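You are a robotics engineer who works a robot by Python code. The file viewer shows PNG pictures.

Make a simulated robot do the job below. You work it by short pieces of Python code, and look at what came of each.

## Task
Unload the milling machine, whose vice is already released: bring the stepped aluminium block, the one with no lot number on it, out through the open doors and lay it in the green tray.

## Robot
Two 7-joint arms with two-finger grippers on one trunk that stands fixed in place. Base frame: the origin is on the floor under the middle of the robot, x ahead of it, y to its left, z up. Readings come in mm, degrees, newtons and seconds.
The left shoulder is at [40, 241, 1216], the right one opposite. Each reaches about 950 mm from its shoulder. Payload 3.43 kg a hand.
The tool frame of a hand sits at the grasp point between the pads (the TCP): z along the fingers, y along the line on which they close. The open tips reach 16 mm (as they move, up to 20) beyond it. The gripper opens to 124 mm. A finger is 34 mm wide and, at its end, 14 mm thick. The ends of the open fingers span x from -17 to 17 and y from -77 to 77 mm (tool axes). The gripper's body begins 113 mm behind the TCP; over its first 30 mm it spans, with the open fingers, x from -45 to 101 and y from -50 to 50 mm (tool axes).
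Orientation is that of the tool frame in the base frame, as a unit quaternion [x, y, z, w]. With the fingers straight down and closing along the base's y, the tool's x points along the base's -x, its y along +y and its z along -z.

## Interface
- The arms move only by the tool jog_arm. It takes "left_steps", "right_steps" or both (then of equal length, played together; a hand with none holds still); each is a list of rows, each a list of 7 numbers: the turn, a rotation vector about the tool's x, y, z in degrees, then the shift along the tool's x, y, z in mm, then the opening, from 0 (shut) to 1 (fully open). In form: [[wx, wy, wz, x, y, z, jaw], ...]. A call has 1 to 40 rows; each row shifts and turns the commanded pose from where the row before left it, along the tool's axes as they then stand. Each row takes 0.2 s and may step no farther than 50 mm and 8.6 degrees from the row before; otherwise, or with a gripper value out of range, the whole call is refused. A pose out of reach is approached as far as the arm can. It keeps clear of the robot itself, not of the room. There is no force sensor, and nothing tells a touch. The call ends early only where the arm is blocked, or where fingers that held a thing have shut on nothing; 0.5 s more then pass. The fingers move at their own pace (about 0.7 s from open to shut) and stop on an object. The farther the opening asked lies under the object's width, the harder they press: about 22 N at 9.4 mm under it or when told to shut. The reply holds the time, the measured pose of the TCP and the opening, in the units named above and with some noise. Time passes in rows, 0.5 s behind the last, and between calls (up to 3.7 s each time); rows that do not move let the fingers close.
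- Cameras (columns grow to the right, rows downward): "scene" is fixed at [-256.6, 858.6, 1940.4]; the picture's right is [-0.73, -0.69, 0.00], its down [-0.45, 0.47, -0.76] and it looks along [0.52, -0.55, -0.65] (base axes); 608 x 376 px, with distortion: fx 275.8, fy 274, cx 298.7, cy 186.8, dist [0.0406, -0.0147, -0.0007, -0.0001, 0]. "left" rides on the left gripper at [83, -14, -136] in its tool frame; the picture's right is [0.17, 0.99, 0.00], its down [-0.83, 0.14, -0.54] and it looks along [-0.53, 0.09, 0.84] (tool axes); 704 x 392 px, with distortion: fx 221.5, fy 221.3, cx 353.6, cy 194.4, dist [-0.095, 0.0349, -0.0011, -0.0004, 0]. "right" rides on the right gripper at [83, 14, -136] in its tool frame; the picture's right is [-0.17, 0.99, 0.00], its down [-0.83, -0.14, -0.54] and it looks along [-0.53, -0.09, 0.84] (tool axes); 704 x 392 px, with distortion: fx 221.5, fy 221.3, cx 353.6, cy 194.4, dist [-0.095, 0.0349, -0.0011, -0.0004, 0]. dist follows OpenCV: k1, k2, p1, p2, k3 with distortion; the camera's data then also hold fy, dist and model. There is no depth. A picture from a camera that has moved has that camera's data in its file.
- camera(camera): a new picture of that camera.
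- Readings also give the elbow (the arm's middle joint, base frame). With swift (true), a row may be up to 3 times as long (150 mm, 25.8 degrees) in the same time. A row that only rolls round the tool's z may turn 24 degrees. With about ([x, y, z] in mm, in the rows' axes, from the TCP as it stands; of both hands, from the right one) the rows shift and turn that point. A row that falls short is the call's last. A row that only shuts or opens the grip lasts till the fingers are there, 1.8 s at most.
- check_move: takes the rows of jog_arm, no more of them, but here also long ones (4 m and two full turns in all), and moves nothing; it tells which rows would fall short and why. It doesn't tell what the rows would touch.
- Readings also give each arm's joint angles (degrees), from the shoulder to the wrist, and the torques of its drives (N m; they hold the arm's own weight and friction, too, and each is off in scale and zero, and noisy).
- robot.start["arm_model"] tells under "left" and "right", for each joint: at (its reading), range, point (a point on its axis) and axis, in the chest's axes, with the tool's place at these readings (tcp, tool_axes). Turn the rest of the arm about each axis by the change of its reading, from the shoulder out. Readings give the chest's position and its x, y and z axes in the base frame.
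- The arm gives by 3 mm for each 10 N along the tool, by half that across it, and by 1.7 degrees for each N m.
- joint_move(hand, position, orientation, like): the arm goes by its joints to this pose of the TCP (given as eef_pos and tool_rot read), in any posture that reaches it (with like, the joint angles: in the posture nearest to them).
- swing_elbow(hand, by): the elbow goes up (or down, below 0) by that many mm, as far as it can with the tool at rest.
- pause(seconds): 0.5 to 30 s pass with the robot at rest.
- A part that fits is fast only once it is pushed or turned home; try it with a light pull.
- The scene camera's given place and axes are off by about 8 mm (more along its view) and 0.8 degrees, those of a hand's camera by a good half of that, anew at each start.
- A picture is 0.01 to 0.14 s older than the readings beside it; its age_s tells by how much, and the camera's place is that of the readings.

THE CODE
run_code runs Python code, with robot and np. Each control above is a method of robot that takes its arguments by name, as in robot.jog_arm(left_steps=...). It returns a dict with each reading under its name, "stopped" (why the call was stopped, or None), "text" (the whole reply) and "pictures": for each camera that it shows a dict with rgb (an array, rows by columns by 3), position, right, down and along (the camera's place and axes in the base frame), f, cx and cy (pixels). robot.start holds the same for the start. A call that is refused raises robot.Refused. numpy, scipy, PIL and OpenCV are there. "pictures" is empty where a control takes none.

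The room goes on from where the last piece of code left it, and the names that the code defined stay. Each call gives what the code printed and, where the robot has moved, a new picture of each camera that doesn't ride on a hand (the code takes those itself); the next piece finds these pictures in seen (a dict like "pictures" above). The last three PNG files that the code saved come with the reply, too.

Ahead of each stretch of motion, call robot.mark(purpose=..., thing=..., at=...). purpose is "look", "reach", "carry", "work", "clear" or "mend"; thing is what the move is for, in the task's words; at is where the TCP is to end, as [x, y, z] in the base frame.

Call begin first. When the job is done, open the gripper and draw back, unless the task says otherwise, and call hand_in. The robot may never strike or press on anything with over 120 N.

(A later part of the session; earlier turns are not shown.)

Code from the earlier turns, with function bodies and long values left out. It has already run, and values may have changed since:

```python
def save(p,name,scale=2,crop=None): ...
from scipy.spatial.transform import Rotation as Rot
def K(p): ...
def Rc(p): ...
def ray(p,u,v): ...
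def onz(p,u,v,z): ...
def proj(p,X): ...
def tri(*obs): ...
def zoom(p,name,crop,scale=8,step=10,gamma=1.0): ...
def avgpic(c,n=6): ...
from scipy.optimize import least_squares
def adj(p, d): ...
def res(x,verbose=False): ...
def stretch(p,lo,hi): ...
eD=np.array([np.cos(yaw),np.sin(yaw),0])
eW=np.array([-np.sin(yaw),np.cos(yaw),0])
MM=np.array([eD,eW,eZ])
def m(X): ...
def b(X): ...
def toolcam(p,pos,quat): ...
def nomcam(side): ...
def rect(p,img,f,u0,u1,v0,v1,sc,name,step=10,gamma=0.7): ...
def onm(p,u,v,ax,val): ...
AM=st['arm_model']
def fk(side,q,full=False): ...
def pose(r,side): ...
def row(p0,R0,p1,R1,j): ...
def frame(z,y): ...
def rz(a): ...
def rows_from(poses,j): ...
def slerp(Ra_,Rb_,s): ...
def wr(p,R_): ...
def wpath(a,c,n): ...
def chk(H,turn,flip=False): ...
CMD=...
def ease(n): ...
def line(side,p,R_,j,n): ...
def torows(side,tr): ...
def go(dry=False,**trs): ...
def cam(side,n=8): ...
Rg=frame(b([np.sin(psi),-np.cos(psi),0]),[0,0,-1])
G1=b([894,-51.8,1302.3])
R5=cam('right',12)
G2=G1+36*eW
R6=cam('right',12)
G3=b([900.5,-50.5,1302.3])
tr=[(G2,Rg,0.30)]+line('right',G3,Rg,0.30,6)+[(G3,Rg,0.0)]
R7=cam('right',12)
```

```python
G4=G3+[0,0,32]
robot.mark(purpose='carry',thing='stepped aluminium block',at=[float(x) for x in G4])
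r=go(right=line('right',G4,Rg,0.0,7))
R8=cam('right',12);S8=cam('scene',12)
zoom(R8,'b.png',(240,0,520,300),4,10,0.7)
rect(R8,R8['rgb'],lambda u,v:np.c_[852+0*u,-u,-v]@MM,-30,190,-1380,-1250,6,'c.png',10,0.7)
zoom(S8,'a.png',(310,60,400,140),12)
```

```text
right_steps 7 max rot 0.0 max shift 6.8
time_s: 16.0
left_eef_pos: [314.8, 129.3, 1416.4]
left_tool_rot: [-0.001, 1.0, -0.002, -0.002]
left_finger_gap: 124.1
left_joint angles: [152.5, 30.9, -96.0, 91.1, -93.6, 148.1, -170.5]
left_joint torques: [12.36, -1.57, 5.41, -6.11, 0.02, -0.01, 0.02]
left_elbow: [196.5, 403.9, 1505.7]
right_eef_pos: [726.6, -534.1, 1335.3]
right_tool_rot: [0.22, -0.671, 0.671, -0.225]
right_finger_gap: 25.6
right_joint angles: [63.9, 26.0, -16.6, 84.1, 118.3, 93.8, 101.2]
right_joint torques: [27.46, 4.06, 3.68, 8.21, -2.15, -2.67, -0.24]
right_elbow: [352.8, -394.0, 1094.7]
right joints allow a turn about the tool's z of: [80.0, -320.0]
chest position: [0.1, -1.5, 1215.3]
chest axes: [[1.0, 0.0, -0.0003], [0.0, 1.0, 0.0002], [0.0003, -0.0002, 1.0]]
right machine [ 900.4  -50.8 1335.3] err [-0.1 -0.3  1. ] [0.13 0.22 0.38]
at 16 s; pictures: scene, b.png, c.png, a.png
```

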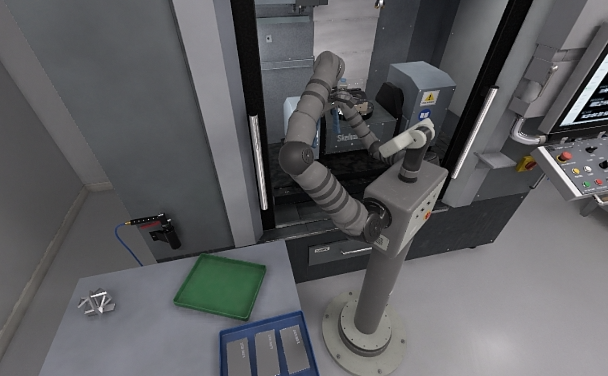

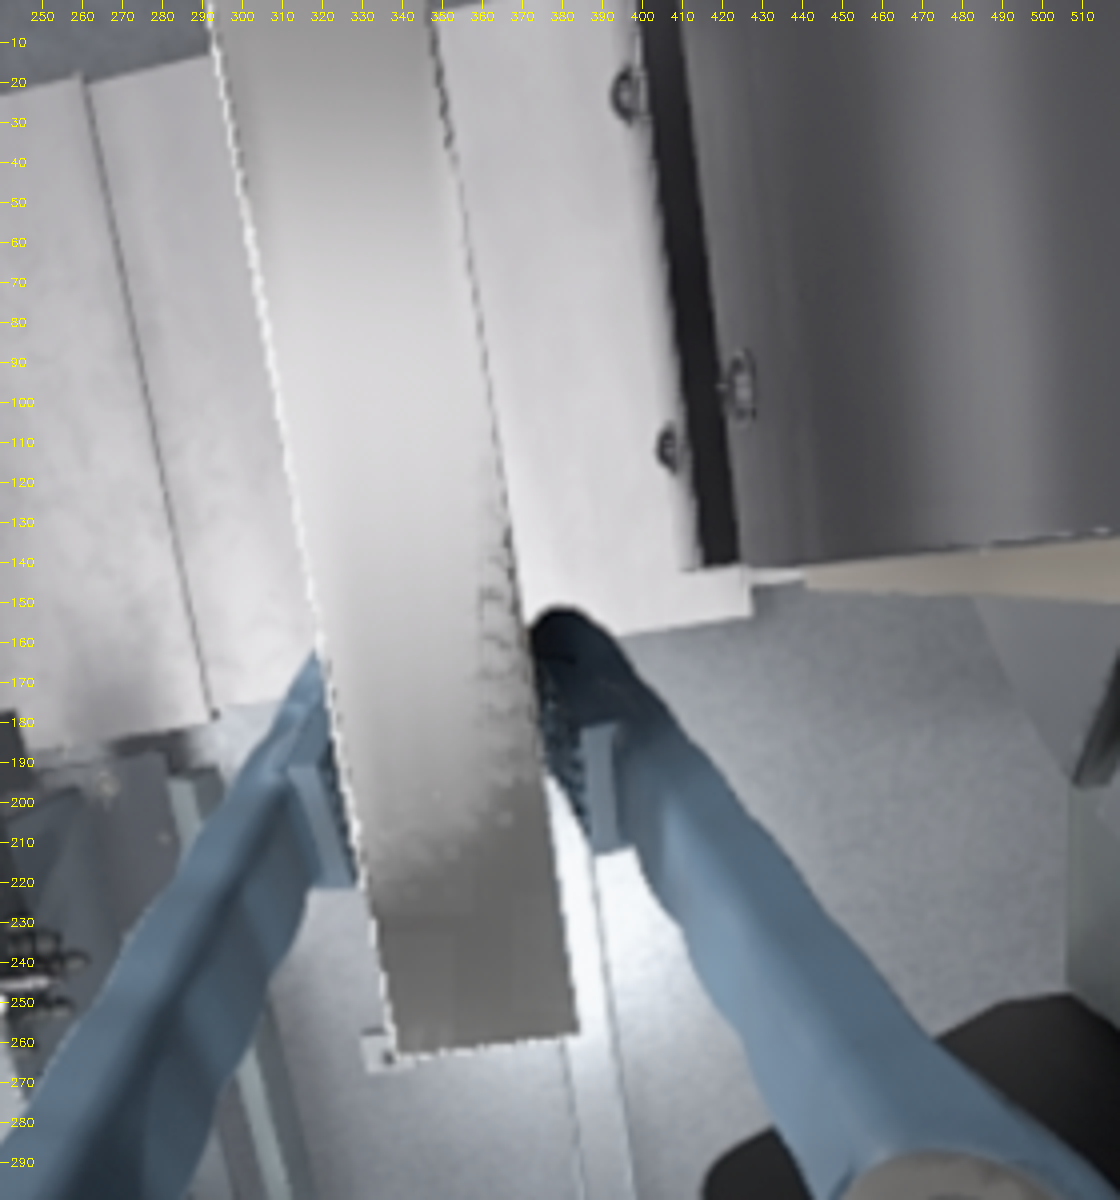

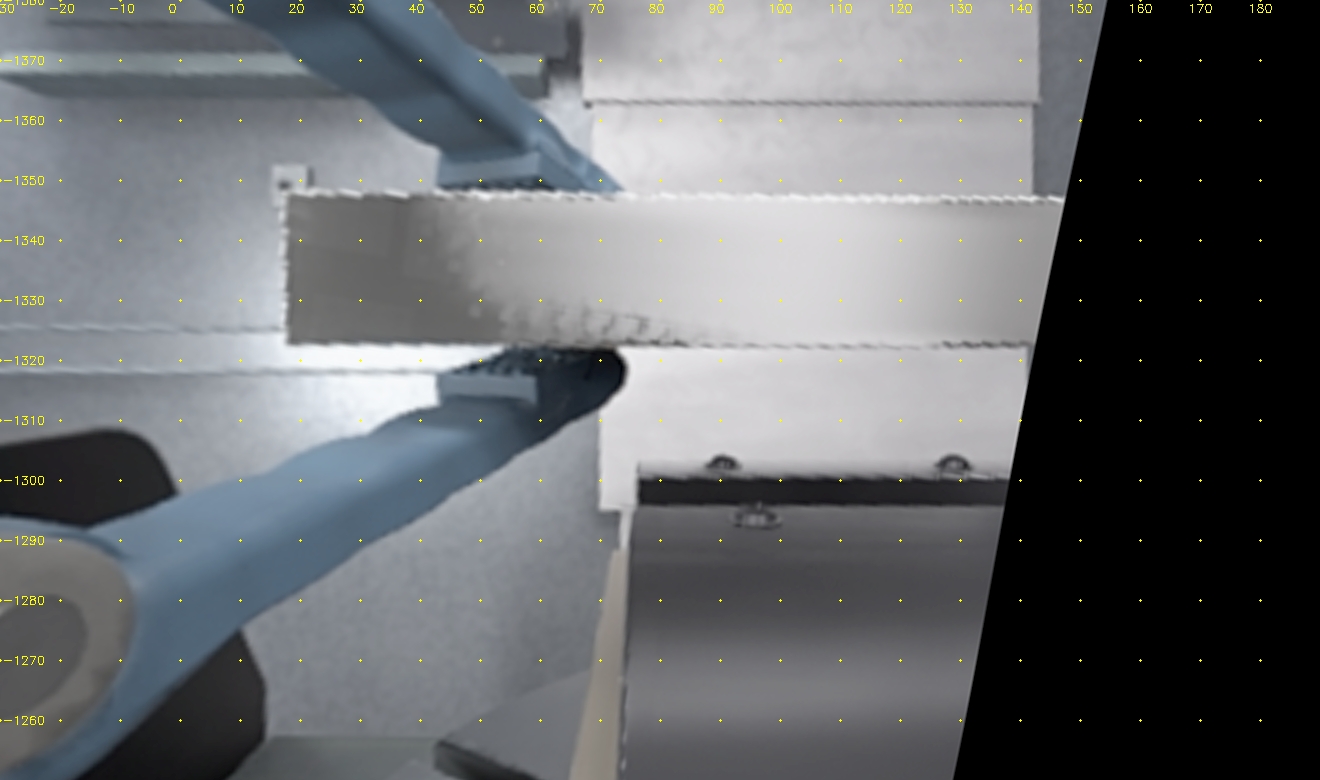

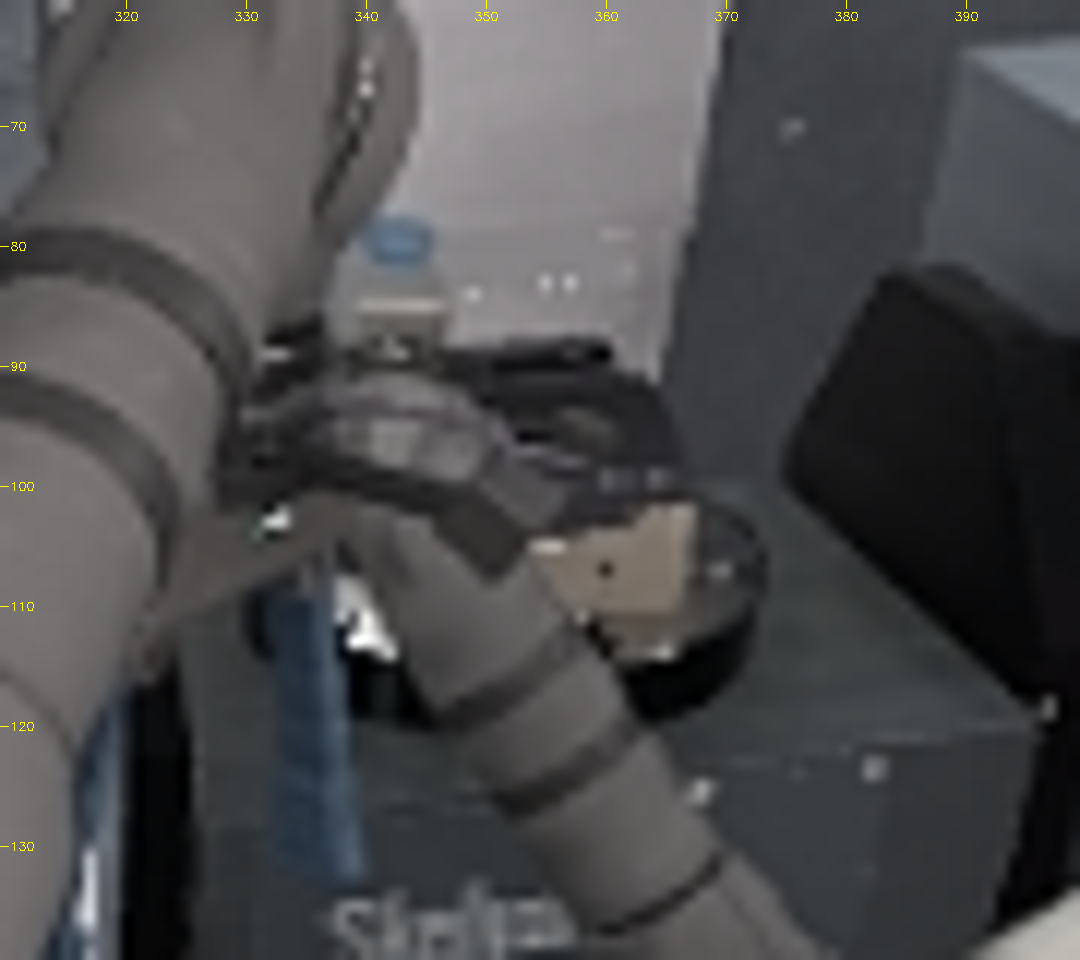

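```python
OFF=b([890.5,-94.5,1303])-b([899.8,-51.2,1302.5])
SHR=np.array([40,-241.3,1215.5])
def bez(P_,s):
    P_=[np.array(p,float) for p in P_]
    while len(P_)>1: P_=[a*(1-s)+c*s for a,c in zip(P_[:-1],P_[1:])]
    return P_[0]
def plan(H,turn,n=30,bul=0):
    H=np.array(H,float); Rh=rz(turn)@Rg; ph=H-rz(turn)@OFF
    w0=wr(G4,Rg); w1=wr(ph,Rh)
    ctrl=[w0,w0-130*eD-20*eW+[0,0,10],w1+(90+bul)*eD+[0,0,(w0[2]-w1[2])*0.75],w1]
    tr=[]
    for s in ease(n):
        R_=rz(turn*s**1.3)@Rg; tr.append((bez(ctrl,s)+245*R_[:,2],R_,0.0))
    Rl=frame([0,0,-1],rz(turn)@eD)
    k=n//3
    tl=[CMD['left']]*k+line('left',H+[0,0,110],Rl,0.85,n-k)
    return tr,tl
for H in [(430,70,1100),(460,50,1150),(460,50,1050),(420,80,1000)]:
    for turn in (110,125,140):
        tr,tl=plan(H,turn)
        dmin=min(np.linalg.norm(wr(t[0],t[1])-SHR) for t in tr)
        tr+=[tr[-1]];tl+=[(np.array(H)+[0,0,6.],tl[-1][1],0.85)]
        print(H,turn,m(H),round(dmin),robot.check_move(right_steps=torows('right',tr),left_steps=torows('left',tl))['text'])
```

```text
(430, 70, 1100) 110 [ 322.   293.4 1100. ] 271 right hand would fall short: row 23, 24, 25, 26, 27, 28, 29, 30, 31 (row 23: joint 4, 5 at its end (1 is at the shoulder); short by 29.0 mm and 4.0 degrees; no clear posture reaches the last pose from here; it does with the tool turned by [13.0, -8.0, 0.0] degrees about the base axes)
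(430, 70, 1100) 125 [ 322.   293.4 1100. ] 306 right hand would fall short: row 19, 20, 21, 22, 23, 24, 25, 26, 27, 28, 29, 30, 31 (row 19: the arm would meet the robot's body; short by 45.0 mm and 7.0 degrees; another posture of the arm reaches the last pose)
(430, 70, 1100) 140 [ 322.   293.4 1100. ] 358 right hand would fall short: row 17, 18, 19, 20, 21, 22, 23, 24, 25, 26, 27, 28, 29, 30, 31 (row 17: the arm would meet the robot's body; short by 29.0 mm and 5.0 degrees; another posture of the arm reaches the last pose)
(460, 50, 1150) 110 [ 358.1  293.  1150. ] 276 right hand would fall short: row 21, 22, 23, 24, 25, 26, 27, 28, 29, 30, 31 (row 21: the arm would meet the robot's body; short by 9.0 mm and 1.0 degrees; no clear posture reaches the last pose from here; it does with the tool turned by [13.0, -8.0, 0.0] degrees about the base axes)
(460, 50, 1150) 125 [ 358.1  293.  1150. ] 315 right hand would fall short: row 19, 20, 21, 22, 23, 24, 25, 26, 27, 28, 29, 30, 31 (row 19: the arm would meet the robot's body; short by 43.0 mm and 7.0 degrees; another posture of the arm reaches the last pose)
(460, 50, 1150) 140 [ 358.1  293.  1150. ] 371 right hand would fall short: row 17, 18, 19, 20, 21, 22, 23, 24, 25, 26, 27, 28, 29, 30, 31 (row 17: the arm would meet the robot's body; short by 26.0 mm and 5.0 degrees; another posture of the arm reaches the last pose)
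(460, 50, 1050) 110 [ 358.1  293.  1050. ] 303 every row is in reach
(460, 50, 1050) 125 [ 358.1  293.  1050. ] 343 right hand would fall short: row 18, 19, 20, 21, 22, 23, 24, 25, 26, 27, 28, 29, 30, 31 (row 18: the arm would meet the robot's body; short by 37.0 mm and 6.0 degrees; another posture of the arm reaches the last pose)
(460, 50, 1050) 140 [ 358.1  293.  1050. ] 398 right hand would fall short: row 16, 17, 18, 19, 20, 21, 22, 23, 24, 25, 26, 27, 28, 29, 30, 31 (row 16: the arm would meet the robot's body; short by 8.0 mm and 1.0 degrees; another posture of the arm reaches the last pose)
(420, 80, 1000) 110 [ 308.2  296.3 1000. ] 289 every row is in reach
(420, 80, 1000) 125 [ 308.2  296.3 1000. ] 324 right hand would fall short: row 18, 19, 20, 21, 22, 23, 24, 25, 26, 27, 28, 29, 30, 31 (row 18: the arm would meet the robot's body; short by 28.0 mm and 4.0 degrees; another posture of the arm reaches the last pose)
(420, 80, 1000) 140 [ 308.2  296.3 1000. ] 374 right hand would fall short: row 17, 18, 19, 20, 21, 22, 23, 24, 25, 26, 27, 28, 29, 30, 31 (row 17: the arm would meet the robot's body; short by 50.0 mm and 8.0 degrees; another posture of the arm reaches the last pose)
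at 16 s; pictures: scene
```

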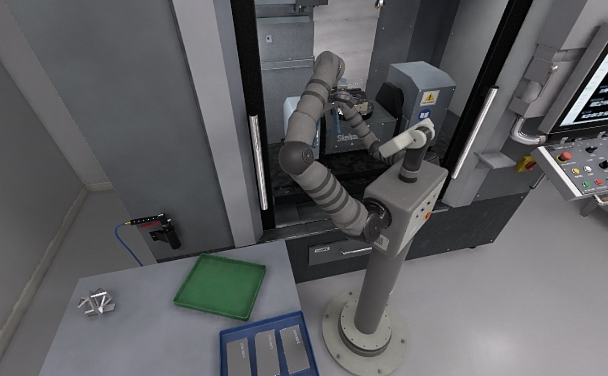

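```python
def ik(side,p,R_,q0,wq=0.02,elbow=None,we=0.0,lim=True):
    rg=np.array(AM[side]['range'],float)
    if not lim: rg=rg+[-400,400]
    def f(q):
        pp,RR,pts=fk(side,q,True)
        e=[pp-p,4*np.degrees(Rot.from_matrix(R_.T@RR).as_rotvec()),wq*(q-q0)]
        if elbow is not None: e.append(we*(pts[3]-elbow))
        return np.concatenate(e)
    s=least_squares(f,np.clip(q0,rg[:,0]+.01,rg[:,1]-.01),bounds=(rg[:,0],rg[:,1]),xtol=1e-5,ftol=1e-5)
    return s.x,np.linalg.norm(s.fun[:6])
def simul(side,tr,q0,every=3,**kw):
    q=np.array(q0,float)
    for i,t in enumerate(tr):
        q,e=ik(side,t[0],t[1],q,**kw)
        if i%every==every-1 or i==len(tr)-1: print(i+1,q.round(),'e',round(e,1),'elb',fk(side,q,True)[2][3].round(),'tcpM',m(t[0]).round())
    return q
qr=r['right_joint angles'];ql=r['left_joint angles']
tr,tl=plan((460,50,1050),110)
qe=simul('right',tr,qr,lim=False)
qle=simul('left',tl,ql,lim=False)
print('swivel at end')
for el in [(200,-200,850),(150,-350,880),(150,-450,950),(150,-520,1050),(200,-540,1150)]:
    q,e=ik('right',tr[-1][0],tr[-1][1],qe,wq=0.001,elbow=np.array(el),we=0.02,lim=False); print(q.round(),round(e,1),fk('right',q,True)[2][3].round())
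```

```text
3 [ 63.  26. -16.  87. 119.  95.  99.] e 0.0 elb [ 350. -395. 1091.] tcpM [ 891.  -48. 1335.]
6 [ 60.  27. -16.  94. 122.  97.  96.] e 0.0 elb [ 343. -398. 1079.] tcpM [ 867.  -32. 1334.]
9 [ 57.  27. -16. 104. 128.  99.  92.] e 0.0 elb [ 333. -400. 1060.] tcpM [ 830.    5. 1328.]
12 [ 52.  26. -16. 114. 137.  99.  91.] e 0.0 elb [ 320. -396. 1034.] tcpM [ 775.   62. 1309.]
15 [ 45.  24. -18. 125. 148.  95.  92.] e 0.0 elb [ 301. -383.  999.] tcpM [ 700.  132. 1276.]
18 [ 37.  22. -21. 133. 159.  86.  93.] e 0.0 elb [ 269. -366.  956.] tcpM [ 604.  200. 1228.]
21 [ 26.  20. -26. 138. 170.  72.  94.] e 0.0 elb [ 219. -355.  915.] tcpM [ 500.  251. 1170.]
24 [ 18.  22. -33. 139. 181.  56.  93.] e 0.0 elb [ 169. -363.  894.] tcpM [ 406.  278. 1112.]
27 [ 13.  26. -40. 138. 190.  43.  91.] e 0.0 elb [ 142. -382.  891.] tcpM [ 339.  286. 1067.]
30 [ 13.  27. -43. 137. 194.  38.  90.] e 0.0 elb [ 136. -391.  894.] tcpM [ 314.  287. 1050.]
3 [ 153.   31.  -96.   91.  -94.  148. -171.] e 0.0 elb [ 195.  402. 1507.] tcpM [ 192.  280. 1416.]
6 [ 153.   31.  -96.   91.  -94.  148. -171.] e 0.0 elb [ 195.  402. 1507.] tcpM [ 192.  280. 1416.]
9 [ 153.   31.  -96.   91.  -94.  148. -171.] e 0.0 elb [ 195.  402. 1507.] tcpM [ 192.  280. 1416.]
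12 [ 151.   31.  -95.   92.  -93.  147. -169.] e 0.0 elb [ 201.  403. 1503.] tcpM [ 197.  281. 1408.]
15 [ 146.   31.  -93.   95.  -92.  141. -164.] e 0.0 elb [ 227.  404. 1487.] tcpM [ 218.  282. 1376.]
18 [ 139.   31.  -91.   99.  -93.  132. -159.] e 0.0 elb [ 260.  400. 1463.] tcpM [ 251.  285. 1326.]
21 [ 131.   29.  -92.  101.  -94.  125. -156.] e 0.0 elb [ 293.  392. 1435.] tcpM [ 288.  288. 1269.]
24 [ 125.   27.  -93.  102.  -97.  118. -155.] e 0.0 elb [ 321.  379. 1408.] tcpM [ 322.  290. 1215.]
27 [ 120.   25.  -95.  100.  -99.  114. -155.] e 0.0 elb [ 339.  368. 1387.] tcpM [ 348.  292. 1176.]
30 [ 119.   24.  -95.  100. -100.  112. -155.] e 0.0 elb [ 346.  363. 1379.] tcpM [ 358.  293. 1160.]
swivel at end
[ -2.   7. -26. 137. 208.  56.  49.] 0.1 [  55. -272.  850.]
[ 10.  24. -40. 137. 198.  40.  81.] 0.0 [ 120. -373.  882.]
[ 23.  35. -55. 137. 178.  34. 115.] 0.0 [ 180. -432.  934.]
[ 40.  42. -73. 137. 154.  36. 146.] 0.1 [ 236. -463.  997.]
[ 63.  43. -98. 137. 132.  46. 172.] 0.1 [ 296. -469. 1082.]
at 16 s; pictures: none, as the robot has not moved
```

```python
for H,turn in [((460,50,1000),100),((450,60,970),95),((470,40,1020),100),((460,50,1000),105)]:
    tr,tl=plan(H,turn,bul=20)
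    dmin=min(np.linalg.norm(wr(t[0],t[1])-SHR) for t in tr)
    tr2=tr+[tr[-1]];tl2=tl+[(np.array(H)+[0,0,6.],tl[-1][1],0.85)]
    print(H,turn,m(H),round(dmin),robot.check_move(right_steps=torows('right',tr2),left_steps=torows('left',tl2))['text'])
    qe=simul('right',tr,qr,every=4)
    qle=simul('left',tl2,ql,every=8)
```

```text
(460, 50, 1000) 100 [ 358.1  293.  1000. ] 302 every row is in reach
4 [ 62.  26. -16.  89. 119.  96.  98.] e 0.0 elb [ 348. -396. 1088.] tcpM [ 884.  -45. 1335.]
8 [ 58.  27. -16. 101. 124. 100.  93.] e 0.0 elb [ 336. -399. 1066.] tcpM [ 841.  -13. 1330.]
12 [ 51.  26. -17. 116. 133. 102.  90.] e 0.0 elb [ 318. -394. 1030.] tcpM [ 769.   55. 1304.]
16 [ 41.  23. -21. 130. 143.  97.  93.] e 0.0 elb [ 286. -375.  977.] tcpM [ 663.  145. 1248.]
20 [ 26.  20. -30. 139. 151.  80.  99.] e 0.0 elb [ 220. -353.  915.] tcpM [ 530.  228. 1164.]
24 [ 13.  21. -41. 139. 158.  55. 105.] e 0.0 elb [ 141. -356.  881.] tcpM [ 404.  277. 1073.]
28 [  7.  24. -48. 134. 163.  37. 108.] e 0.0 elb [ 102. -369.  876.] tcpM [ 325.  293. 1009.]
30 [  6.  24. -50. 133. 164.  35. 108.] e 0.0 elb [  98. -371.  876.] tcpM [ 314.  295. 1000.]
8 [ 153.   31.  -96.   91.  -94.  148. -171.] e 0.0 elb [ 195.  402. 1507.] tcpM [ 192.  280. 1416.]
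16 [ 142.   32.  -91.   99.  -92.  136. -162.] e 0.0 elb [ 242.  407. 1474.] tcpM [ 228.  283. 1350.]
24 [ 121.   28.  -94.  106.  -98.  114. -158.] e 0.0 elb [ 331.  385. 1388.] tcpM [ 322.  290. 1176.]
31 [ 104.   25. -101.  108. -109.   98. -153.] e 0.0 elb [ 375.  371. 1293.] tcpM [ 358.  293. 1006.]
(450, 60, 970) 95 [344.3 295.9 970. ] 299 every row is in reach
4 [ 62.  26. -16.  89. 119.  96.  98.] e 0.0 elb [ 348. -396. 1087.] tcpM [ 884.  -45. 1335.]
8 [ 58.  27. -16. 101. 123. 101.  93.] e 0.0 elb [ 336. -399. 1064.] tcpM [ 838.  -14. 1329.]
12 [ 51.  26. -18. 117. 130. 105.  90.] e 0.0 elb [ 317. -392. 1027.] tcpM [ 760.   52. 1301.]
16 [ 40.  22. -24. 132. 136. 101.  93.] e 0.0 elb [ 284. -369.  972.] tcpM [ 647.  143. 1240.]
20 [ 25.  19. -36. 140. 140.  84. 102.] e 0.0 elb [ 213. -346.  908.] tcpM [ 512.  228. 1149.]
24 [ 12.  21. -48. 137. 142.  57. 114.] e 0.0 elb [ 131. -349.  876.] tcpM [ 387.  280. 1049.]
28 [  5.  22. -54. 131. 142.  39. 121.] e 0.0 elb [  89. -355.  869.] tcpM [311. 300. 980.]
30 [  4.  22. -55. 130. 142.  36. 122.] e 0.0 elb [  83. -356.  869.] tcpM [300. 301. 970.]
8 [ 153.   31.  -96.   91.  -94.  148. -171.] e 0.0 elb [ 195.  402. 1507.] tcpM [ 192.  280. 1416.]
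16 [ 142.   32.  -91.  100.  -92.  135. -162.] e 0.0 elb [ 243.  411. 1471.] tcpM [ 225.  284. 1343.]
24 [ 119.   30.  -94.  110.  -99.  111. -159.] e 0.0 elb [ 332.  397. 1376.] tcpM [ 312.  293. 1152.]
31 [ 102.   27. -103.  111. -112.   95. -155.] e 0.0 elb [ 375.  381. 1277.] tcpM [344. 296. 976.]
(470, 40, 1020) 100 [ 371.9  290.1 1020. ] 303 every row is in reach
4 [ 62.  26. -16.  89. 119.  96.  98.] e 0.0 elb [ 348. -396. 1088.] tcpM [ 884.  -45. 1335.]
8 [ 58.  27. -16. 100. 125. 100.  93.] e 0.0 elb [ 336. -399. 1066.] tcpM [ 842.  -13. 1330.]
12 [ 52.  26. -17. 115. 134. 101.  91.] e 0.0 elb [ 319. -395. 1032.] tcpM [ 773.   54. 1306.]
16 [ 42.  23. -20. 129. 144.  96.  93.] e 0.0 elb [ 289. -377.  981.] tcpM [ 671.  144. 1253.]
20 [ 28.  20. -28. 138. 154.  80.  98.] e 0.0 elb [ 228. -355.  921.] tcpM [ 542.  226. 1174.]
24 [ 15.  21. -38. 139. 163.  57. 102.] e 0.0 elb [ 152. -356.  885.] tcpM [ 418.  274. 1088.]
28 [ 11.  26. -49. 136. 164.  41. 110.] e 0.0 elb [ 127. -383.  887.] tcpM [ 339.  290. 1028.]
30 [ 11.  27. -50. 135. 164.  38. 111.] e 0.0 elb [ 124. -386.  888.] tcpM [ 328.  292. 1020.]
8 [ 153.   31.  -96.   91.  -94.  148. -171.] e 0.0 elb [ 195.  402. 1507.] tcpM [ 192.  280. 1416.]
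16 [ 143.   31.  -92.   97.  -92.  137. -163.] e 0.0 elb [ 241.  403. 1477.] tcpM [ 231.  282. 1354.]
24 [ 122.   26.  -94.  102.  -98.  115. -160.] e 0.0 elb [ 331.  374. 1397.] tcpM [ 333.  288. 1192.]
31 [ 106.   24. -100.  105. -108.  100. -155.] e 0.0 elb [ 377.  359. 1304.] tcpM [ 372.  290. 1026.]
(460, 50, 1000) 105 [ 358.1  293.  1000. ] 308 every row is in reach
4 [ 62.  26. -16.  89. 120.  96.  98.] e 0.0 elb [ 348. -396. 1088.] tcpM [ 884.  -45. 1335.]
8 [ 58.  27. -16. 100. 125.  99.  93.] e 0.0 elb [ 336. -399. 1066.] tcpM [ 843.  -11. 1330.]
12 [ 51.  26. -16. 115. 135. 100.  91.] e 0.0 elb [ 318. -396. 1031.] tcpM [ 775.   58. 1304.]
16 [ 41.  24. -20. 128. 148.  93.  94.] e 0.0 elb [ 284. -378.  977.] tcpM [ 670.  150. 1248.]
20 [ 26.  21. -27. 137. 159.  75.  98.] e 0.0 elb [ 217. -359.  916.] tcpM [ 537.  232. 1164.]
24 [ 18.  28. -43. 138. 164.  50. 111.] e 0.0 elb [ 163. -396.  905.] tcpM [ 407.  277. 1073.]
28 [ 15.  32. -54. 134. 164.  33. 119.] e 0.0 elb [ 141. -412.  906.] tcpM [ 326.  290. 1009.]
30 [ 15.  32. -55. 133. 164.  31. 119.] e 0.0 elb [ 139. -413.  906.] tcpM [ 314.  291. 1000.]
8 [ 153.   31.  -96.   91.  -94.  148. -171.] e 0.0 elb [ 195.  402. 1507.] tcpM [ 192.  280. 1416.]
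16 [ 142.   32.  -91.   99.  -92.  136. -161.] e 0.0 elb [ 242.  407. 1474.] tcpM [ 228.  283. 1350.]
24 [ 121.   28.  -94.  106.  -98.  114. -154.] e 0.0 elb [ 331.  385. 1388.] tcpM [ 322.  290. 1176.]
31 [ 104.   25. -101.  108. -109.   98. -148.] e 0.0 elb [ 375.  371. 1292.] tcpM [ 358.  293. 1006.]
at 16 s; pictures: scene
```

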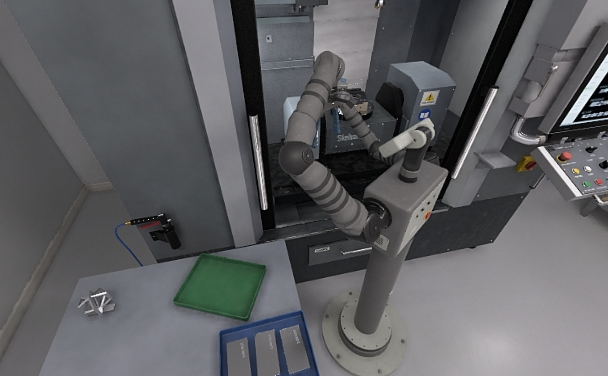

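```python
def plan(H,turn,n=36):
    H=np.array(H,float); Rh=rz(turn)@Rg; ph=H-rz(turn)@OFF
    w0=wr(G4,Rg); w1=wr(ph,Rh)
    ctrl=[w0,w0-120*eD-20*eW+[0,0,35],w1+115*eD+[0,0,(w0[2]-w1[2])*0.8],w1]
    tr=[]
    for s in ease(n):
        R_=rz(turn*s**1.3)@Rg; tr.append((bez(ctrl,s)+245*R_[:,2],R_,0.0))
    Rl=frame([0,0,-1],rz(turn)@eD)
    k=n*2//5
    tl=[CMD['left']]*k+line('left',H+[0,0,100],Rl,0.82,n-k)
    return tr,tl
H=np.array([455,55,990.]);turn=98
tr,tl=plan(H,turn)
boxes={'vice':([800,-190,1190],[985,-64,1291]),'plate':([800,90,1100],[990,133,1300]),'plate2':([715,90,950],[800,133,1240]),'hous':([698,138,900],[1050,330,1280]),'cradle':([718,-345,950],[1060,92,1150]),'table':([752,-265,1150],[1030,10,1196]),'door':([365,470,600],[500,800,2200])}
pts=[Rg.T@(OFF+b([dd,ww,zz])) for dd in np.linspace(-39,39,5) for ww in np.linspace(-77,77,9) for zz in(-13,13)]+[np.array([x,y,z]) for x in(-17,17) for y in(-35,35) for z in(20,-30,-80)]+[np.array([x,y,z]) for x in(-50,0,105) for y in(-55,55) for z in(-113,-180,-290)]
pts=np.array(pts)
for n_,(lo,hi) in boxes.items():
    d=[np.linalg.norm(np.maximum(0,np.maximum(lo-(t[0]+pts@t[1].T)@MM.T,(t[0]+pts@t[1].T)@MM.T-hi)),axis=1).min() for t in tr]
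    print(n_,round(min(d)),np.argmin(d))
print(min(np.linalg.norm(wr(t[0],t[1])-SHR) for t in tr),[round(np.linalg.norm(a[0]-c[0])) for a,c in zip(tr,tl)])
go(dry=True,right=tr,left=tl)
```

```text
vice 9 0
plate 12 13
plate2 0 19
hous 0 16
cradle 69 21
table 64 18
door 126 35
298.10996013700776 [785, 783, 779, 774, 768, 760, 751, 740, 727, 713, 697, 679, 659, 638, 614, 587, 556, 523, 487, 449, 410, 370, 330, 290, 252, 216, 182, 153, 130, 113, 104, 101, 103, 106, 109, 110]
right_steps 36 max rot 4.5 max shift 38.9
left_steps 36 max rot 1.7 max shift 24.7
every row is in reach
at 16 s; pictures: scene
```

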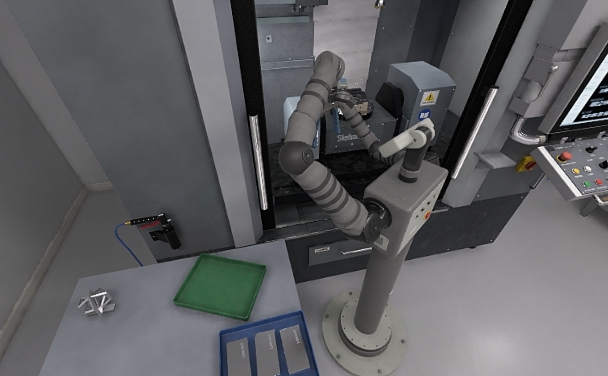

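```python
def sst(x): x=np.clip(x,0,1); return x*x*(3-2*x)
def plan(H,turn,n=38,zs=0.42,side=-40,pw=1.3,bul=60):
    H=np.array(H,float); Rh=rz(turn)@Rg; ph=H-rz(turn)@OFF
    w0=wr(G4,Rg); w1=wr(ph,Rh)
    ctrl=[w0,w0-150*eD+side*eW,w1+bul*eD+side*0.5*eW,w1]
    tr=[]
    for t,s in zip(np.arange(1,n+1)/n,ease(n)):
        R_=rz(turn*s**pw)@Rg; w=bez(ctrl,s); k=sst((t-zs)/(1-zs)); w[2]=(w0[2]+25*sst(t/0.25))*(1-k)+w1[2]*k
        tr.append((w+245*R_[:,2],R_,0.0))
    Rl=frame([0,0,-1],rz(turn)@eD)
    k=n//2-1
    tl=[CMD['left']]*k+line('left',H+[0,0,100],Rl,0.82,n-k)
    return tr,tl
def clear(tr):
    o={}
    for n_,(lo,hi) in boxes.items():
        d=[np.linalg.norm(np.maximum(0,np.maximum(lo-(t[0]+pts@t[1].T)@MM.T,(t[0]+pts@t[1].T)@MM.T-hi)),axis=1).min() for t in tr]
        o[n_]=(round(min(d)),int(np.argmin(d)))
    return o
for kw in [dict(),dict(bul=120),dict(bul=160),dict(bul=160,zs=0.35),dict(bul=130,zs=0.35,side=-70),dict(bul=170,zs=0.4,side=-70),dict(bul=150,zs=0.36,side=-60,pw=1.0),dict(bul=170,zs=0.42,side=-40,pw=1.0)]:
    tr,tl=plan(H,turn,**kw)
    print(kw,clear(tr),round(min(np.linalg.norm(wr(t[0],t[1])-SHR) for t in tr)),min([round(np.linalg.norm(a[0]-c[0])) for a,c in zip(tr,tl)]))
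    go(dry=True,right=tr,left=tl)
```

```text
{} {'vice': (9, 0), 'plate': (54, 14), 'plate2': (42, 21), 'hous': (22, 21), 'cradle': (124, 22), 'table': (84, 0), 'door': (126, 37)} 269 102
right_steps 38 max rot 4.2 max shift 38.6
left_steps 38 max rot 1.9 max shift 27.1
right hand would fall short: row 25, 26, 27 (row 25: joint 4 at its end (1 is at the shoulder); short by 9.0 mm and 1.0 degrees; another posture of the arm reaches the last pose)
{'bul': 120} {'vice': (9, 0), 'plate': (46, 14), 'plate2': (23, 22), 'hous': (0, 22), 'cradle': (110, 23), 'table': (84, 0), 'door': (126, 37)} 282 102
right_steps 38 max rot 4.2 max shift 39.0
left_steps 38 max rot 1.9 max shift 27.1
every row is in reach
{'bul': 160} {'vice': (9, 0), 'plate': (39, 20), 'plate2': (18, 22), 'hous': (0, 22), 'cradle': (101, 23), 'table': (84, 0), 'door': (126, 37)} 290 102
right_steps 38 max rot 4.2 max shift 39.5
left_steps 38 max rot 1.9 max shift 27.1
every row is in reach
{'bul': 160, 'zs': 0.35} {'vice': (9, 0), 'plate': (35, 15), 'plate2': (1, 21), 'hous': (0, 19), 'cradle': (73, 23), 'table': (78, 20), 'door': (126, 37)} 297 107
right_steps 38 max rot 4.2 max shift 38.3
left_steps 38 max rot 1.9 max shift 27.1
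every row is in reach
{'bul': 130, 'zs': 0.35, 'side': -70} {'vice': (9, 0), 'plate': (51, 15), 'plate2': (1, 21), 'hous': (9, 22), 'cradle': (76, 22), 'table': (78, 20), 'door': (126, 37)} 284 107
right_steps 38 max rot 4.2 max shift 38.6
left_steps 38 max rot 1.9 max shift 27.1
every row is in reach
{'bul': 170, 'zs': 0.4, 'side': -70} {'vice': (9, 0), 'plate': (40, 20), 'plate2': (7, 22), 'hous': (0, 23), 'cradle': (86, 23), 'table': (84, 0), 'door': (126, 37)} 288 104
right_steps 38 max rot 4.2 max shift 39.7
left_steps 38 max rot 1.9 max shift 27.1
every row is in reach
{'bul': 150, 'zs': 0.36, 'side': -60, 'pw': 1.0} {'vice': (9, 0), 'plate': (20, 18), 'plate2': (7, 21), 'hous': (0, 20), 'cradle': (91, 22), 'table': (84, 0), 'door': (126, 37)} 290 107
right_steps 38 max rot 3.9 max shift 37.1
left_steps 38 max rot 1.9 max shift 27.1
every row is in reach
{'bul': 170, 'zs': 0.42, 'side': -40, 'pw': 1.0} {'vice': (9, 0), 'plate': (26, 13), 'plate2': (32, 22), 'hous': (0, 21), 'cradle': (113, 23), 'table': (84, 0), 'door': (126, 37)} 292 102
right_steps 38 max rot 3.9 max shift 37.9
left_steps 38 max rot 1.9 max shift 27.1
every row is in reach
at 16 s; pictures: scene
```

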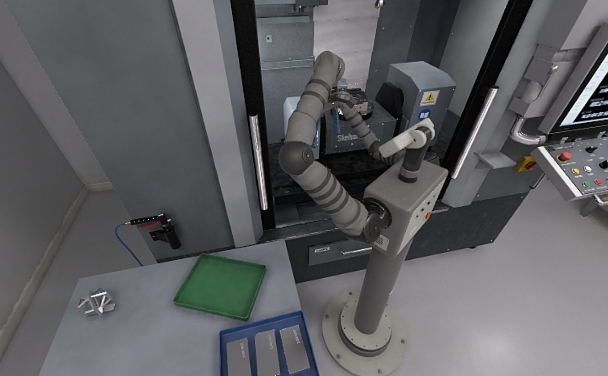

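```python
from scipy.optimize import minimize
from math import comb
Rh=rz(turn)@Rg; ph=H-rz(turn)@OFF
A0=np.r_[wr(G4,Rg),0];A1=np.r_[wr(ph,Rh),turn*4.]
def curve(x,ss):
    C=np.vstack([A0,x.reshape(-1,4),A1]);d=len(C)-1
    return np.array([comb(d,i)*ss**i*(1-ss)**(d-i) for i in range(d+1)]).T@C
ss=np.linspace(0,1,40); ptsb=(pts+[0,0,245])@Rg.T
def cost(x):
    c=curve(x,ss); Rs=Rot.from_euler('z',(c[:,3]/4)[:,None],degrees=True).as_matrix()
    Pw=(np.einsum('nij,kj->nki',Rs,ptsb)+c[:,None,:3])@MM.T
    J=np.sum(np.diff(c,axis=0)**2)/10+np.sum(np.diff(c,2,axis=0)**2)*3+np.sum(np.diff(Pw[:,45],axis=0)**2)/10
    for n_,(lo,hi) in boxes.items():
        d=np.linalg.norm(np.maximum(0,np.maximum(lo-Pw,Pw-hi)),axis=2).min(1)
        need=np.minimum(9+ss*150,50) if n_=='vice' else 55
        J+=np.sum(np.maximum(0,need-d)**2)
    J+=np.sum(np.maximum(0,308-np.linalg.norm(c[:,:3]-SHR,axis=1))**2)
    return J
x0=np.array([A0+(A1-A0)*s for s in (0.25,0.5,0.75)]);x0[:,2]+=[90,150,60]
so=minimize(cost,x0.ravel(),method='BFGS')
n=38;c=curve(so.x,ease(n))
tr=[(w[:3]+245*(rz(w[3]/4)@Rg)[:,2],rz(w[3]/4)@Rg,0.0) for w in c]
Rl=frame([0,0,-1],rz(turn)@eD);k=18
tl=[CMD['left']]*k+line('left',H+[0,0,100],Rl,0.82,n-k)
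print(clear(tr),round(min(np.linalg.norm(wr(t[0],t[1])-SHR) for t in tr)),[(round(np.linalg.norm(a[0]-c[0])),round(c[0][2]-a[0][2])) for a,c in zip(tr,tl)])
go(dry=True,right=tr,left=tl)
qe=simul('right',tr,qr,every=3)
```

```text
{'vice': (9, 0), 'plate': (53, 2), 'plate2': (51, 0), 'hous': (54, 15), 'cradle': (72, 20), 'table': (83, 17), 'door': (126, 37)} 307 [(784, 81), (779, 80), (770, 77), (758, 75), (744, 73), (727, 70), (708, 69), (688, 69), (667, 70), (644, 73), (622, 77), (599, 84), (577, 92), (555, 103), (534, 115), (514, 129), (496, 145), (480, 162), (464, 178), (446, 190), (426, 199), (404, 204), (380, 207), (354, 206), (327, 203), (299, 198), (271, 191), (242, 183), (215, 173), (189, 163), (166, 152), (146, 141), (131, 130), (121, 121), (115, 112), (111, 106), (110, 102), (110, 100)]
right_steps 38 max rot 5.2 max shift 32.6
left_steps 38 max rot 1.9 max shift 27.1
every row is in reach
3 [ 63.  26. -17.  88. 118.  97.  98.] e 0.0 elb [ 350. -394. 1091.] tcpM [ 885.  -48. 1338.]
6 [ 61.  26. -17.  97. 115. 105.  91.] e 0.0 elb [ 347. -392. 1080.] tcpM [ 842.  -38. 1345.]
9 [ 59.  24. -17. 108. 109. 115.  81.] e 0.0 elb [ 345. -381. 1064.] tcpM [ 783.  -21. 1346.]
12 [ 55.  19. -19. 120. 101. 125.  72.] e 0.0 elb [ 343. -354. 1040.] tcpM [ 718.    6. 1332.]
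15 [ 50.  14. -22. 129.  95. 129.  67.] e 0.0 elb [ 331. -319. 1005.] tcpM [ 658.   45. 1300.]
18 [ 43.  12. -30. 135.  95. 128.  72.] e 0.0 elb [ 306. -305.  970.] tcpM [ 606.   97. 1254.]
21 [ 37.  16. -40. 138. 103. 120.  87.] e 0.0 elb [ 275. -320.  944.] tcpM [ 558.  158. 1197.]
24 [ 32.  20. -50. 138. 115. 104. 105.] e 0.0 elb [ 245. -346.  929.] tcpM [ 507.  217. 1139.]
27 [ 29.  25. -58. 137. 125.  84. 120.] e 0.0 elb [ 220. -372.  923.] tcpM [ 450.  262. 1086.]
30 [ 26.  29. -64. 135. 130.  67. 131.] e 0.0 elb [ 202. -393.  922.] tcpM [ 392.  288. 1042.]
33 [ 25.  31. -68. 134. 132.  54. 138.] e 0.0 elb [ 189. -405.  922.] tcpM [ 343.  297. 1011.]
36 [ 24.  32. -70. 133. 133.  47. 141.] e 0.0 elb [ 181. -411.  921.] tcpM [313. 298. 993.]
38 [ 24.  32. -71. 132. 133.  46. 142.] e 0.0 elb [ 180. -412.  921.] tcpM [307. 298. 990.]
at 16 s; pictures: scene
```

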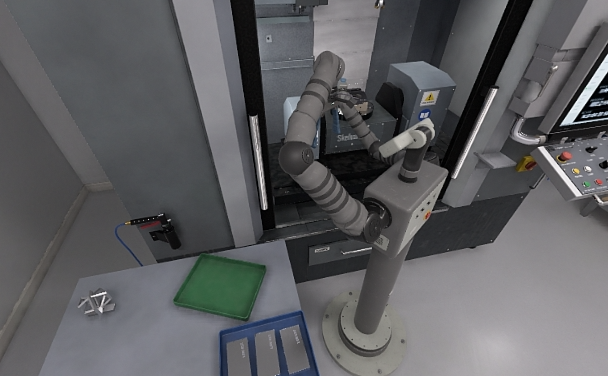

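```python
robot.mark(purpose='carry',thing='stepped aluminium block',at=[float(x) for x in tr[-1][0]])
r=go(right=tr,left=tl)
R9=cam('right',8);L9=cam('left',12);S9=cam('scene',8)
zoom(R9,'b.png',(0,0,704,392),2,50,0.8)
zoom(L9,'c.png',(0,0,704,392),2,50,0.8)
zoom(S9,'a.png',(220,110,400,260),6)
```

```text
right_steps 38 max rot 5.2 max shift 32.6
left_steps 38 max rot 1.9 max shift 27.1
time_s: 24.7
left_eef_pos: [455.7, 53.1, 1087.6]
left_tool_rot: [0.216, 0.976, -0.001, -0.001]
left_finger_gap: 100.8
left_joint angles: [112.5, 26.0, -97.8, 106.1, -103.0, 104.9, -159.8]
left_joint torques: [22.11, 0.72, 8.57, -2.59, 0.07, -0.01, 0.03]
left_elbow: [359.6, 375.2, 1344.8]
right_eef_pos: [419.7, 82.0, 991.6]
right_tool_rot: [0.654, -0.272, 0.271, -0.652]
right_finger_gap: 25.6
right_joint angles: [25.9, 32.7, -72.9, 132.7, 131.7, 47.9, 143.5]
right_joint torques: [11.88, -1.18, 7.76, 10.29, -2.28, -1.79, -0.21]
right_elbow: [191.7, -411.7, 927.7]
left joints allow a turn about the tool's z of: [10.0, -360.0]
right joints allow a turn about the tool's z of: [70.0, -350.0]
chest position: [0.0, -1.2, 1215.3]
chest axes: [[1.0, 0.0, -0.0002], [0.0, 1.0, 0.0], [0.0002, 0.0, 1.0]]
right machine [306.9 297.8 991.6] err [-0.1  0.2  2.1] [-0.18  0.06  0.01]
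left machine [ 352.8  293.3 1087.6] err [ 1.6 -1.2 -2.4] [ 0.14  0.09 -0.13]
at 25 s; pictures: scene, b.png, c.png, a.png
```

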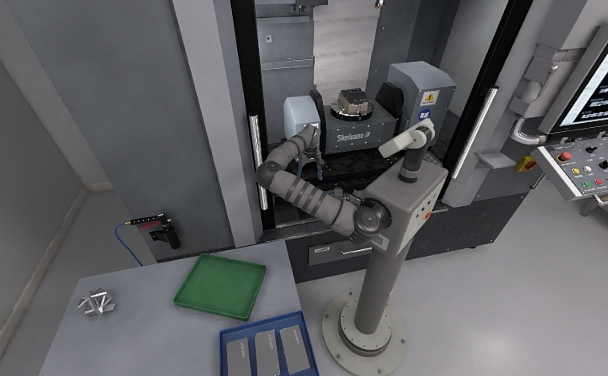

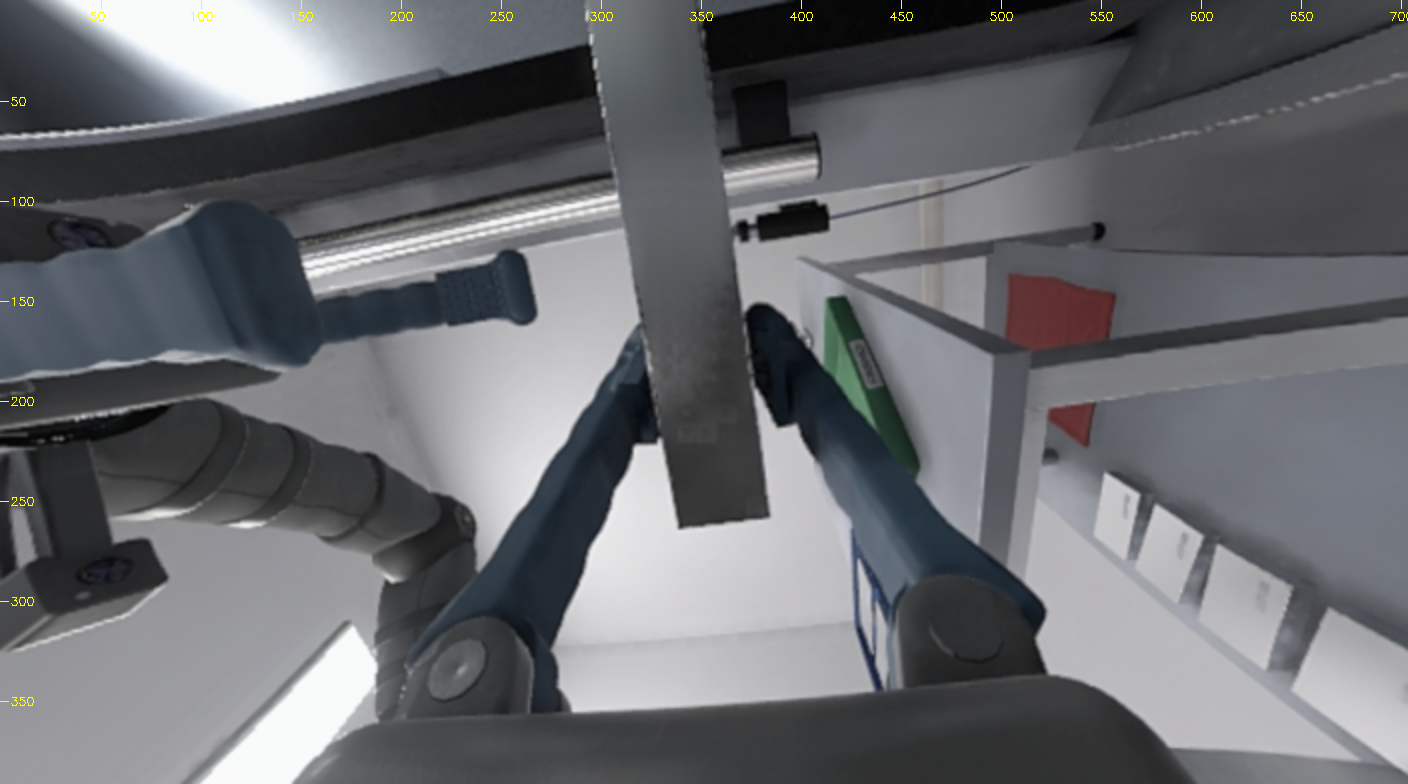

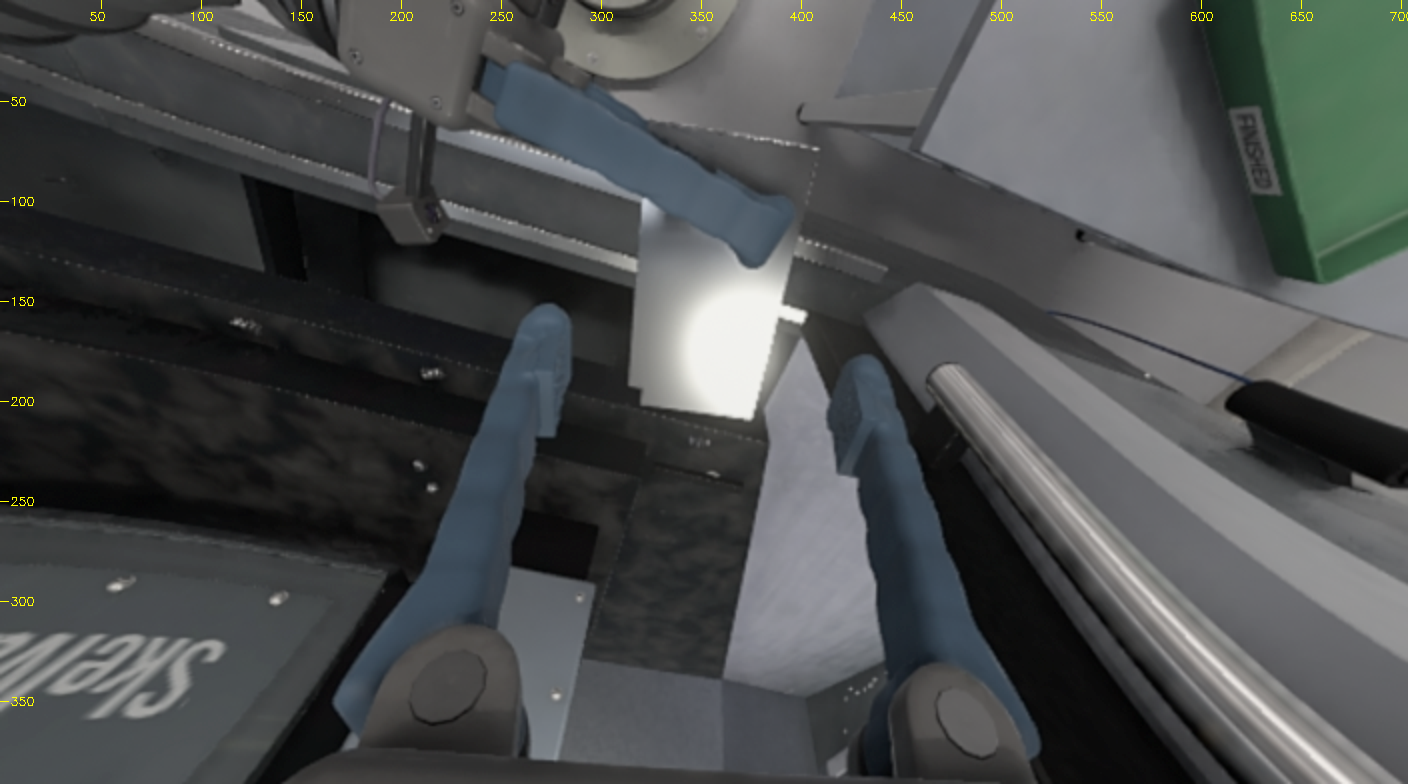

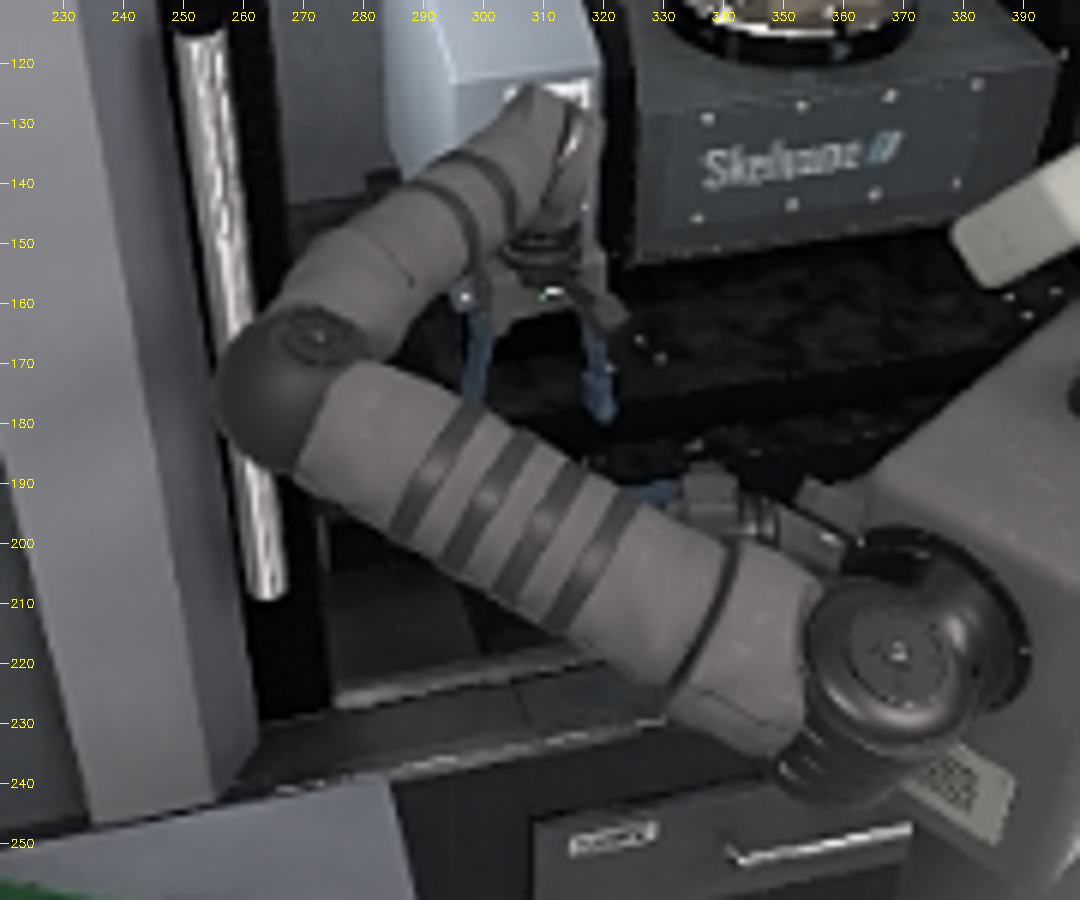

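```python
zoom(L9,'a.png',(290,45,430,225),7,10,0.8)
zoom(R9,'b.png',(200,0,420,280),4,10,0.6)
Bx=Rl[:,0];By=Rl[:,1]
rect(L9,L9['rgb'],lambda u,v:H+np.outer(u,By)-np.outer(v,Bx)+[0,0,14.5],-80,80,-100,100,6,'c.png',10,0.8)
```

```text
at 25 s; pictures: a.png, b.png, c.png
```

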